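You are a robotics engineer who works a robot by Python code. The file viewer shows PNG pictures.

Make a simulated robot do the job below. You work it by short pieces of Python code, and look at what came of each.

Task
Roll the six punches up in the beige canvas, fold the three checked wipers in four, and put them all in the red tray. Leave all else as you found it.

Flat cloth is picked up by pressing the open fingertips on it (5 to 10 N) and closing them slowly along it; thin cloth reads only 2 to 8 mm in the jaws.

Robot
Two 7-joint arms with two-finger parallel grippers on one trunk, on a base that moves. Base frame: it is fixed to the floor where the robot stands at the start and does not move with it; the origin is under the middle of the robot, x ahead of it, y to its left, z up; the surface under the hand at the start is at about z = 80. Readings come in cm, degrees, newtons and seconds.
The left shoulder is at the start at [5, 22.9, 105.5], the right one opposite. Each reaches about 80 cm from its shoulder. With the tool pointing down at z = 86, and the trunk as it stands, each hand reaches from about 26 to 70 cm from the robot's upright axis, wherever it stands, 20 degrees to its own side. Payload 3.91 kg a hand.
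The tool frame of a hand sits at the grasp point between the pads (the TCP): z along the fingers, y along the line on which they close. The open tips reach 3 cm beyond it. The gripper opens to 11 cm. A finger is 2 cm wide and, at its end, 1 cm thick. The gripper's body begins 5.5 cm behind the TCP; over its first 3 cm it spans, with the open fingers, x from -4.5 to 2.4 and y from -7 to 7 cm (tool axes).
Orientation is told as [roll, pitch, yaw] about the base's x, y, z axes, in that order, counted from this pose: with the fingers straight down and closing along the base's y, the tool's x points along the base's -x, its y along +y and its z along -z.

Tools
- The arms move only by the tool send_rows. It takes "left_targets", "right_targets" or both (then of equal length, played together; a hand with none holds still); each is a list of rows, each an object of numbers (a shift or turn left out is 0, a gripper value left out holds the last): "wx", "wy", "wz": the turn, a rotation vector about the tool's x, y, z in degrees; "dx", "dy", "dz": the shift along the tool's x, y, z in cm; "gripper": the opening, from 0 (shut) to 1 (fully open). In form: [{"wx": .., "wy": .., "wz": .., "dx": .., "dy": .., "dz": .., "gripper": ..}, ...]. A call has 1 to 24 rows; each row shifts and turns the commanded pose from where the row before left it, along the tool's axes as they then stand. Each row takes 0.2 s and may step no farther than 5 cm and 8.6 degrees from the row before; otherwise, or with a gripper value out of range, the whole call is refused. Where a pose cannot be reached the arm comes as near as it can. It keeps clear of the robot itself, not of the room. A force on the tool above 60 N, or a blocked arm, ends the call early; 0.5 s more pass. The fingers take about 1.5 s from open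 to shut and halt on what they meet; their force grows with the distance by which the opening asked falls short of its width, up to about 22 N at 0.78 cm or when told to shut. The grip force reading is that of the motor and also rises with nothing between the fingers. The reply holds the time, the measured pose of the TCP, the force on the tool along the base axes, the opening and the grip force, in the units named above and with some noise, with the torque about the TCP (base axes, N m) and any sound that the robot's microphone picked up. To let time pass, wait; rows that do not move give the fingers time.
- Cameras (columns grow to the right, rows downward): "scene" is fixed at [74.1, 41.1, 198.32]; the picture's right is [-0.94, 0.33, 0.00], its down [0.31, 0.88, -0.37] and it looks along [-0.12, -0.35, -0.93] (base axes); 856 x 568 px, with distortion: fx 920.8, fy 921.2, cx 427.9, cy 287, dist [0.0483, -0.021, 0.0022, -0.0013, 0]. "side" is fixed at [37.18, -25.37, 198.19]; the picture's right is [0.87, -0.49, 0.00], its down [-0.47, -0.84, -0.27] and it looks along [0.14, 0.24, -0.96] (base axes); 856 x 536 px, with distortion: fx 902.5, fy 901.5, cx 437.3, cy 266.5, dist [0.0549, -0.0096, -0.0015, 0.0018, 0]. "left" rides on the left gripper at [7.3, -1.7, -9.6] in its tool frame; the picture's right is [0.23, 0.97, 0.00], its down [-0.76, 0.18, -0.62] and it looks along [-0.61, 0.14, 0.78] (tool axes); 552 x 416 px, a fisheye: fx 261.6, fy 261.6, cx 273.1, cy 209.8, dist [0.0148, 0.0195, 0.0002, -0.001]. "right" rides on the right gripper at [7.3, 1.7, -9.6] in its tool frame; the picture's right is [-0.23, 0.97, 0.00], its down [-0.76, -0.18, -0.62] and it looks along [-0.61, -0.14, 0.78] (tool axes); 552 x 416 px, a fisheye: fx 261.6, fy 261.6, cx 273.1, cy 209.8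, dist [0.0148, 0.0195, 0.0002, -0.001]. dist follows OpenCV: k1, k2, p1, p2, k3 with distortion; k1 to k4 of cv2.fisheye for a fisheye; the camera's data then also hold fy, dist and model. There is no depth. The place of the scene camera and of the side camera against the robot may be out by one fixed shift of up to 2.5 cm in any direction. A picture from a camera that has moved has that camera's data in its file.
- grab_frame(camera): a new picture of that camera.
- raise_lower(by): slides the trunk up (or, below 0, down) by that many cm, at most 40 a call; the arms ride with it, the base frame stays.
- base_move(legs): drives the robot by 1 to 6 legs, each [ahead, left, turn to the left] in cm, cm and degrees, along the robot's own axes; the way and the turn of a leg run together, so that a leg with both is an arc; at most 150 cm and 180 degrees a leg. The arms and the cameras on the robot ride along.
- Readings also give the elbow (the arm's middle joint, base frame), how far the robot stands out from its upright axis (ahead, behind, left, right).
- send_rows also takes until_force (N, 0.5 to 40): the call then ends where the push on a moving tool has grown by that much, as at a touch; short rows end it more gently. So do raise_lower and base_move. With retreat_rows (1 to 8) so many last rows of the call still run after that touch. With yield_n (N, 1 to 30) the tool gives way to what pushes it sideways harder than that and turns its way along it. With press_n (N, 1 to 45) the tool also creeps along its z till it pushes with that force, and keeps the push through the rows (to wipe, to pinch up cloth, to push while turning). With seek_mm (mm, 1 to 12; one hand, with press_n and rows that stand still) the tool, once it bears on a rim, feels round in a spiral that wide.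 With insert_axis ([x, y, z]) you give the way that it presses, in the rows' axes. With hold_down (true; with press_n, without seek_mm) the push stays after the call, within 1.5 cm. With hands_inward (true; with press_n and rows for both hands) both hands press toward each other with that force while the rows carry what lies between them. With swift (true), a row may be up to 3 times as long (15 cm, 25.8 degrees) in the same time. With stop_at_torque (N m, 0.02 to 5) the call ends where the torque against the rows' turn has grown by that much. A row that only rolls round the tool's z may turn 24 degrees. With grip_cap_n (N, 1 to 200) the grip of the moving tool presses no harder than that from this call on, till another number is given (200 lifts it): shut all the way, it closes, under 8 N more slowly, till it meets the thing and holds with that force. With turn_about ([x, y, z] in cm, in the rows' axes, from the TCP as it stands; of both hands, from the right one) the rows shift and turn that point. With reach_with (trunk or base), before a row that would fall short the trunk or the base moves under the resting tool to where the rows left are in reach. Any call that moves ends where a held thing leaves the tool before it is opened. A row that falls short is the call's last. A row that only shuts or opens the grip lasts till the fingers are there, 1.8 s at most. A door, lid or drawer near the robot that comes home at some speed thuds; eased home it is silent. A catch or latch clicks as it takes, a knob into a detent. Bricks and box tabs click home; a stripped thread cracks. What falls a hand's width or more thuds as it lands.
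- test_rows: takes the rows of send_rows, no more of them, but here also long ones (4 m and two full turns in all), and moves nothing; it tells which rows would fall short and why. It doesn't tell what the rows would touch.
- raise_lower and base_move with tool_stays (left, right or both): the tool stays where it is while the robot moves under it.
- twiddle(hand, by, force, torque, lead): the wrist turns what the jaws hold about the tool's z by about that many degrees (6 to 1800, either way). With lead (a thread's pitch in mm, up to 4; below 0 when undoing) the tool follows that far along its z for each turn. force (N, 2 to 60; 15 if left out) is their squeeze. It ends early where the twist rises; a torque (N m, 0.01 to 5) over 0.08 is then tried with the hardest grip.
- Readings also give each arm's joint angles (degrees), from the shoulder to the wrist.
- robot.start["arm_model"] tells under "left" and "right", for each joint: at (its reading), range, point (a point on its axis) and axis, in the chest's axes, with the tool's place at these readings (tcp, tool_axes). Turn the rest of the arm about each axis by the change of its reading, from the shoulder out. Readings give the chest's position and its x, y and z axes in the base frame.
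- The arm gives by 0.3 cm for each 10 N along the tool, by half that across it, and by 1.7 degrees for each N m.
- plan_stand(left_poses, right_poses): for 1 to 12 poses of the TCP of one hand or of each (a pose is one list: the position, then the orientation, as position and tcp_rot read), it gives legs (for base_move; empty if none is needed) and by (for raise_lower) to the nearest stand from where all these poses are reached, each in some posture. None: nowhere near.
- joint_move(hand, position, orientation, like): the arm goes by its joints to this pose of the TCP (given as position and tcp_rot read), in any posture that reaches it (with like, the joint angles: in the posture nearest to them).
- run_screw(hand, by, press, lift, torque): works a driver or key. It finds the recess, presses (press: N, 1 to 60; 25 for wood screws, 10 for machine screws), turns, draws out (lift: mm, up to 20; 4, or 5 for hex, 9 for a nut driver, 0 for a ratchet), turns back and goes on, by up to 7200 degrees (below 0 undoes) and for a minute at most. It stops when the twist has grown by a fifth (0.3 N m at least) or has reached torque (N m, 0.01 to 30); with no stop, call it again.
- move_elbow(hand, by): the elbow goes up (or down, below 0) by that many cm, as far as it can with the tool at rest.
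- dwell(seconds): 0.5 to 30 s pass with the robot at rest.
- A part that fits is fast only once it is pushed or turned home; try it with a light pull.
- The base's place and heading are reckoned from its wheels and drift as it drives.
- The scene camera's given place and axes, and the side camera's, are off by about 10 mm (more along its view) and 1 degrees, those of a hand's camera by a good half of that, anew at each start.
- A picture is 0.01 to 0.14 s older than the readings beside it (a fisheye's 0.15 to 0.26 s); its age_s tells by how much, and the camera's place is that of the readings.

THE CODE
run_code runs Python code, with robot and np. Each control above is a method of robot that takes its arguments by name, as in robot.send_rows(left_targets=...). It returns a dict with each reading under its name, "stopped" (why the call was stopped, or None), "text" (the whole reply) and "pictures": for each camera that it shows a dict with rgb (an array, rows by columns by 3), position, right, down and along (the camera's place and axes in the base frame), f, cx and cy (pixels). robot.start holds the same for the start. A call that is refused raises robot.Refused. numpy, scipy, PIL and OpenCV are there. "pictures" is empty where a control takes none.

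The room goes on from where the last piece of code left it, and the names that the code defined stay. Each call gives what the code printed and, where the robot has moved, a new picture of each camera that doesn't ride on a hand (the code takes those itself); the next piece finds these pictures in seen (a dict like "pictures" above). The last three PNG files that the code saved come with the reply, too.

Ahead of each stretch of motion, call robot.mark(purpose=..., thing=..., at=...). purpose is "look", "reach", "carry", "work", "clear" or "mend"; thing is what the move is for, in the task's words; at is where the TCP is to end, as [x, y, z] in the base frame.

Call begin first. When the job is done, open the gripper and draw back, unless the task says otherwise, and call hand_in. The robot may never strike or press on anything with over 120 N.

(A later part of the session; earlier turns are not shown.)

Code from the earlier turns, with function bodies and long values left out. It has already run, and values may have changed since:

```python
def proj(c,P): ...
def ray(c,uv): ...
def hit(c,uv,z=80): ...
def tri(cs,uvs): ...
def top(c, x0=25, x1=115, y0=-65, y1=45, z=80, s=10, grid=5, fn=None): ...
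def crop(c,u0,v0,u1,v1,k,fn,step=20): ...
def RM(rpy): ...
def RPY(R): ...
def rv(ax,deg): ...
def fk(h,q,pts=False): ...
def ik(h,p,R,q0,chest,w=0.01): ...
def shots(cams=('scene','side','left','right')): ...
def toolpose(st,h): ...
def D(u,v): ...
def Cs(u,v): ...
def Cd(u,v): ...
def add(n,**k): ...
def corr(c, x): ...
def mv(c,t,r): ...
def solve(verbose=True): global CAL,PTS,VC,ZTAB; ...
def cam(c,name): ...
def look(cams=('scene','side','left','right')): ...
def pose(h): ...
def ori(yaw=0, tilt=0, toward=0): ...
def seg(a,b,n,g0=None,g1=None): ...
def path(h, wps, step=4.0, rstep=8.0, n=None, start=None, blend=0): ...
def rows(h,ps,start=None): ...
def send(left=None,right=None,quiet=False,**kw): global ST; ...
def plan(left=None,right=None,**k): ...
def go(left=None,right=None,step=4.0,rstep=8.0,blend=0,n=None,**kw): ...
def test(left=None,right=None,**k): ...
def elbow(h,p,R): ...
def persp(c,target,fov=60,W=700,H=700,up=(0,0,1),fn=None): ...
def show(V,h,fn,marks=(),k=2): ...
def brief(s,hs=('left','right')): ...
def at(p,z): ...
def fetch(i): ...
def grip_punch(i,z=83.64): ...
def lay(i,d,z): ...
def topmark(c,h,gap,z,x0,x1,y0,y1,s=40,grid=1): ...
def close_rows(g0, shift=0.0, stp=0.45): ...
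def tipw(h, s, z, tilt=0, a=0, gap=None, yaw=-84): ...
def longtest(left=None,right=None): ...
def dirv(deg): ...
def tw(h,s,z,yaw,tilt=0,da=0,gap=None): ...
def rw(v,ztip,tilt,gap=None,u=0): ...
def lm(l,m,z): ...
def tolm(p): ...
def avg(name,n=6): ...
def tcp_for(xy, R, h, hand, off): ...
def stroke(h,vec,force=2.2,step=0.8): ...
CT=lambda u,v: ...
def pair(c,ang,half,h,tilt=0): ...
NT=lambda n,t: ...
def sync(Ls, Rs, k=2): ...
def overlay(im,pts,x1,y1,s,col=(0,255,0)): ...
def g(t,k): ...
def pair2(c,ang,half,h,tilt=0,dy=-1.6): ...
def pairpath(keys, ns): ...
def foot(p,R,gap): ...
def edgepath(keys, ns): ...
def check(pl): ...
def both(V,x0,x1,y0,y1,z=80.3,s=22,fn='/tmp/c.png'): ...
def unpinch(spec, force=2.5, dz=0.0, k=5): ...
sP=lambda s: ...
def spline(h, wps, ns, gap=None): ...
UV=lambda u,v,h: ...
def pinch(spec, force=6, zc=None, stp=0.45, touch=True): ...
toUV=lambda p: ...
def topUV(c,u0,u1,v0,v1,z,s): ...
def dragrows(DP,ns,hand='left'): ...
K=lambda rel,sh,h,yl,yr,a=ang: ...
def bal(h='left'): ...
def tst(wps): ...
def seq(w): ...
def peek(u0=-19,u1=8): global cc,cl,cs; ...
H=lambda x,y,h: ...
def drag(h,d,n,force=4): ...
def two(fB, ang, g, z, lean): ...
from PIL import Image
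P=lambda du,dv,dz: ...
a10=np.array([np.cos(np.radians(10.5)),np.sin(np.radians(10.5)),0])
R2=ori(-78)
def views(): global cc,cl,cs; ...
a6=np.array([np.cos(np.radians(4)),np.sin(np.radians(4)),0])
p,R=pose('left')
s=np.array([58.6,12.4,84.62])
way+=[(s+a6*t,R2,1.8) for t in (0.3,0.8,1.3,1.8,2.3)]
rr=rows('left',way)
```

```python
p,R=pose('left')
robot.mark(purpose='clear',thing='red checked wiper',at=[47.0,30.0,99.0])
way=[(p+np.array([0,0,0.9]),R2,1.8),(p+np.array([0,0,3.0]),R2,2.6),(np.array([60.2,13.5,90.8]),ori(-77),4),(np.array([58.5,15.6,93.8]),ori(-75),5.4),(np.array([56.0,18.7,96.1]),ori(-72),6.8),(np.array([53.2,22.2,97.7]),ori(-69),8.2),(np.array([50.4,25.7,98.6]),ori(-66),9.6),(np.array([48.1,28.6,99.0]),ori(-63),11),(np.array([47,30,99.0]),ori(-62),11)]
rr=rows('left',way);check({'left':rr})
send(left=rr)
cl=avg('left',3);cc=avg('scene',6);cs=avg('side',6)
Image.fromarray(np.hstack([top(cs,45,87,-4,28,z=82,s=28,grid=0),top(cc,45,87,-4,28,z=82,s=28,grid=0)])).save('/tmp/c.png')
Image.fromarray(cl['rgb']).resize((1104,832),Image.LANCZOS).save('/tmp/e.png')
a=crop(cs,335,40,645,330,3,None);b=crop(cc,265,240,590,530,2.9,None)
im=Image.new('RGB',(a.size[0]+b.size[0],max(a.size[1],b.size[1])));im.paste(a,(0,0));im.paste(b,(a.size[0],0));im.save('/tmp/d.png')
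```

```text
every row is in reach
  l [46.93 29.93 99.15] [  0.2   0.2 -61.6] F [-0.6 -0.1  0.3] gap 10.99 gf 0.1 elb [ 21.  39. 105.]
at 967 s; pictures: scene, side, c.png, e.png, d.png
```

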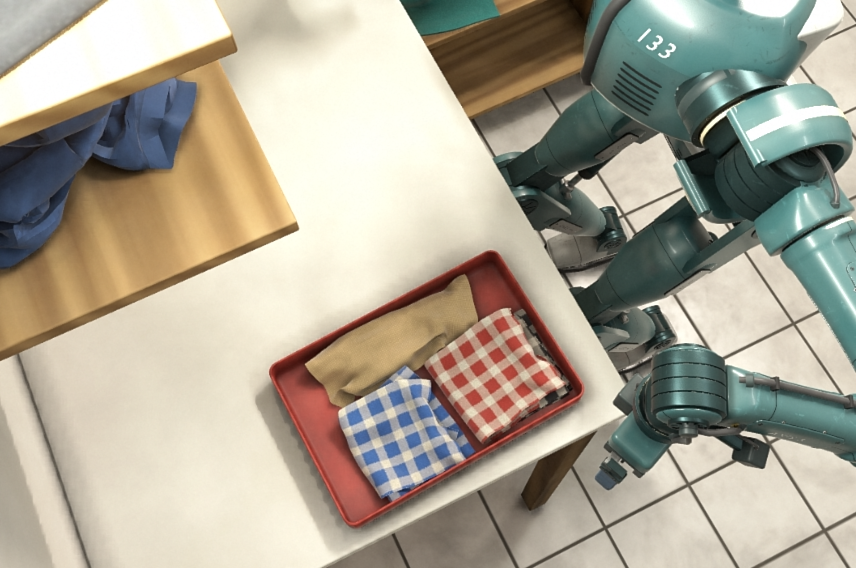

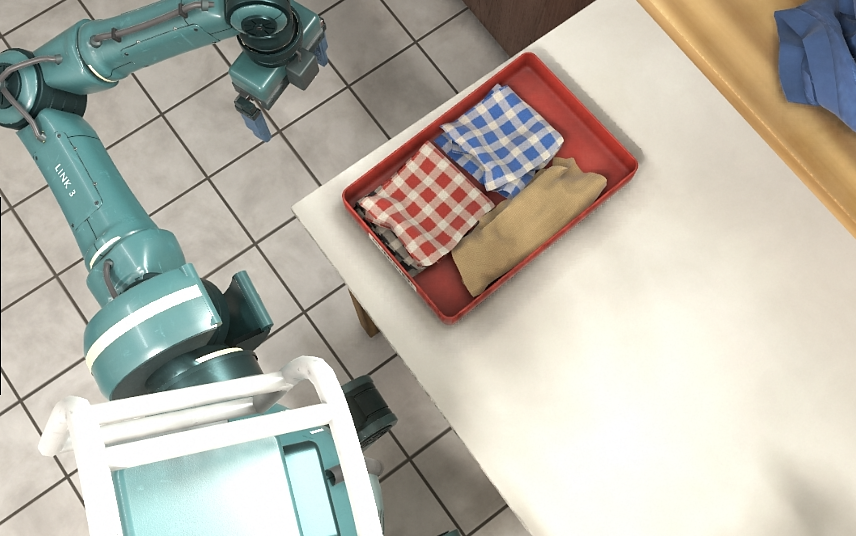

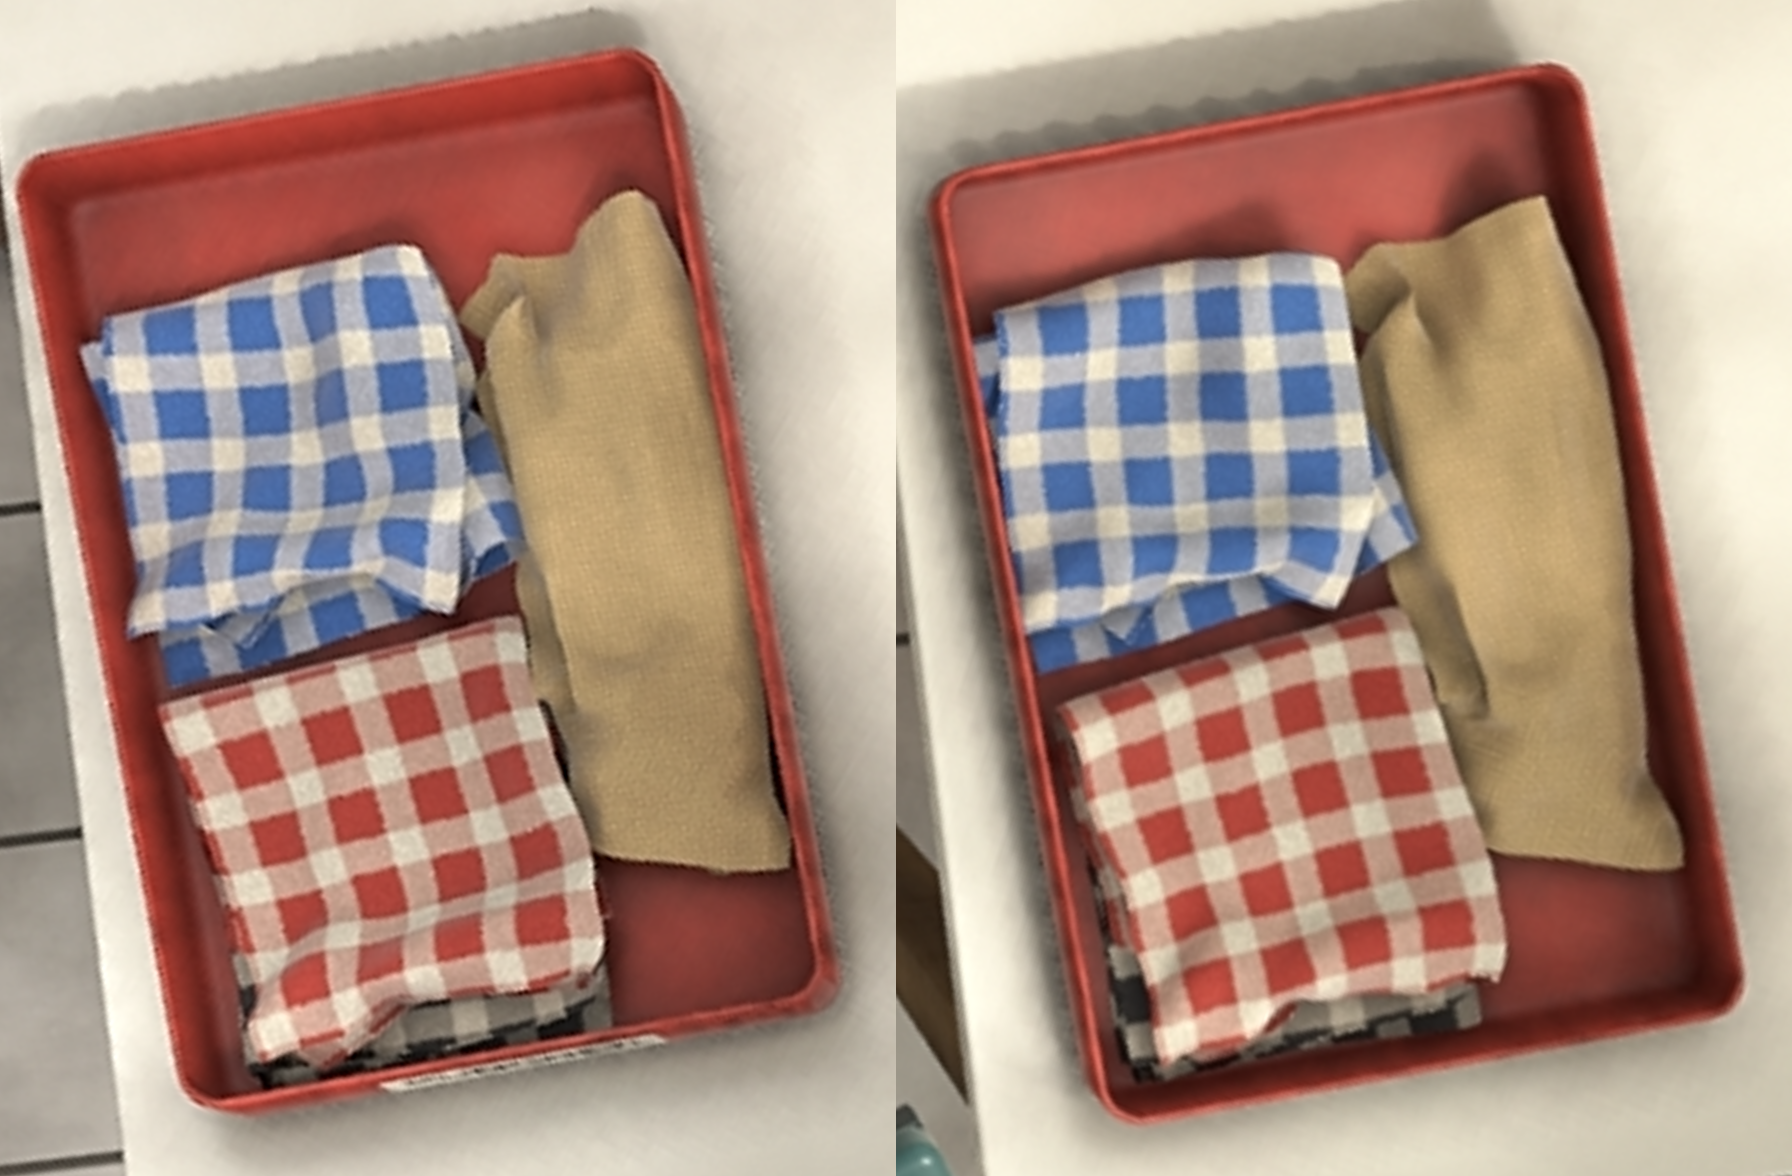

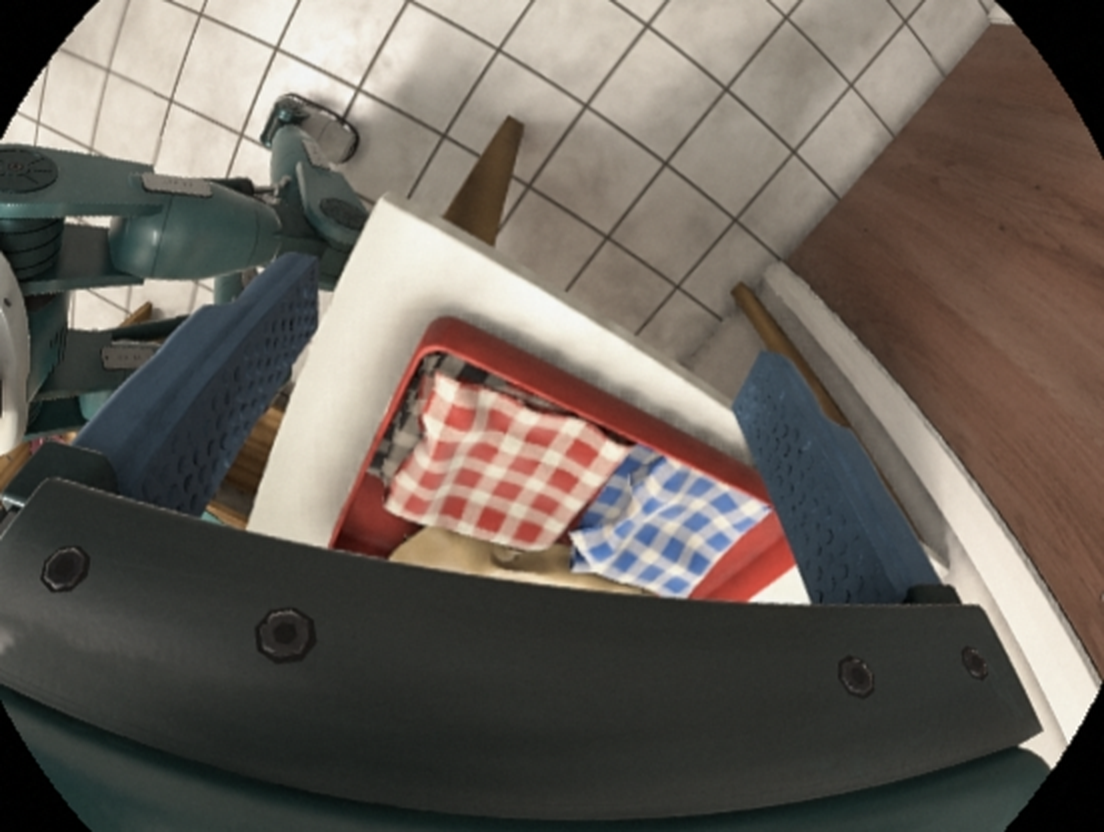

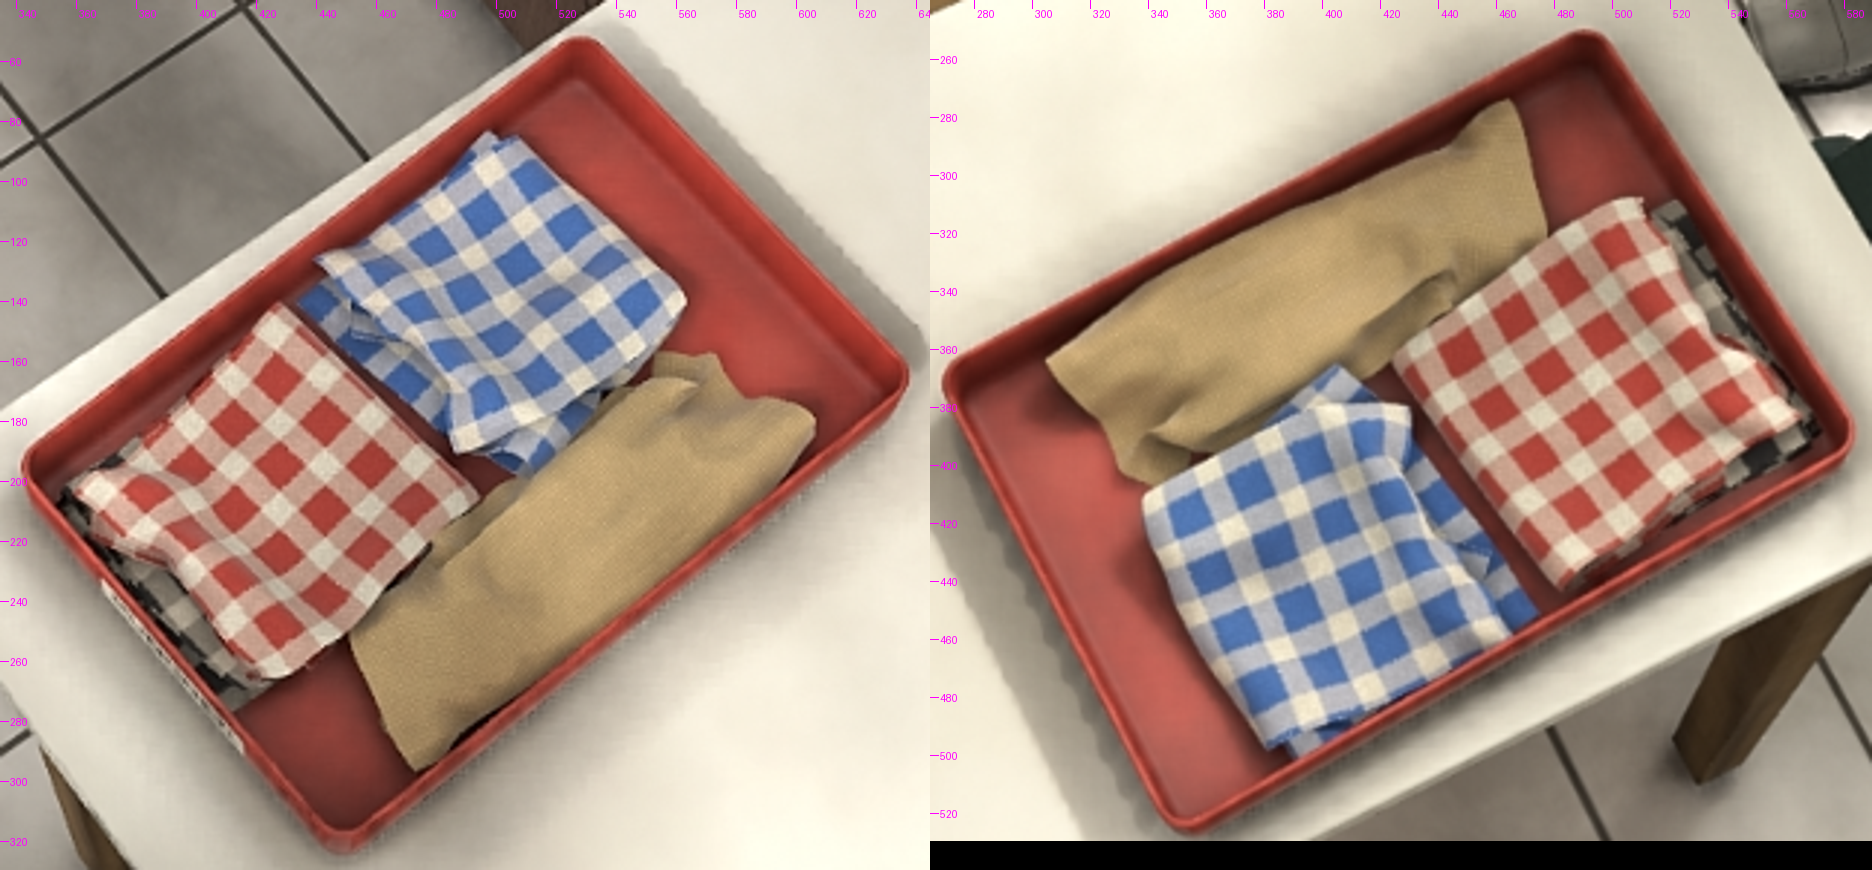

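Request:
hand_in()

```text
Handed in.
```

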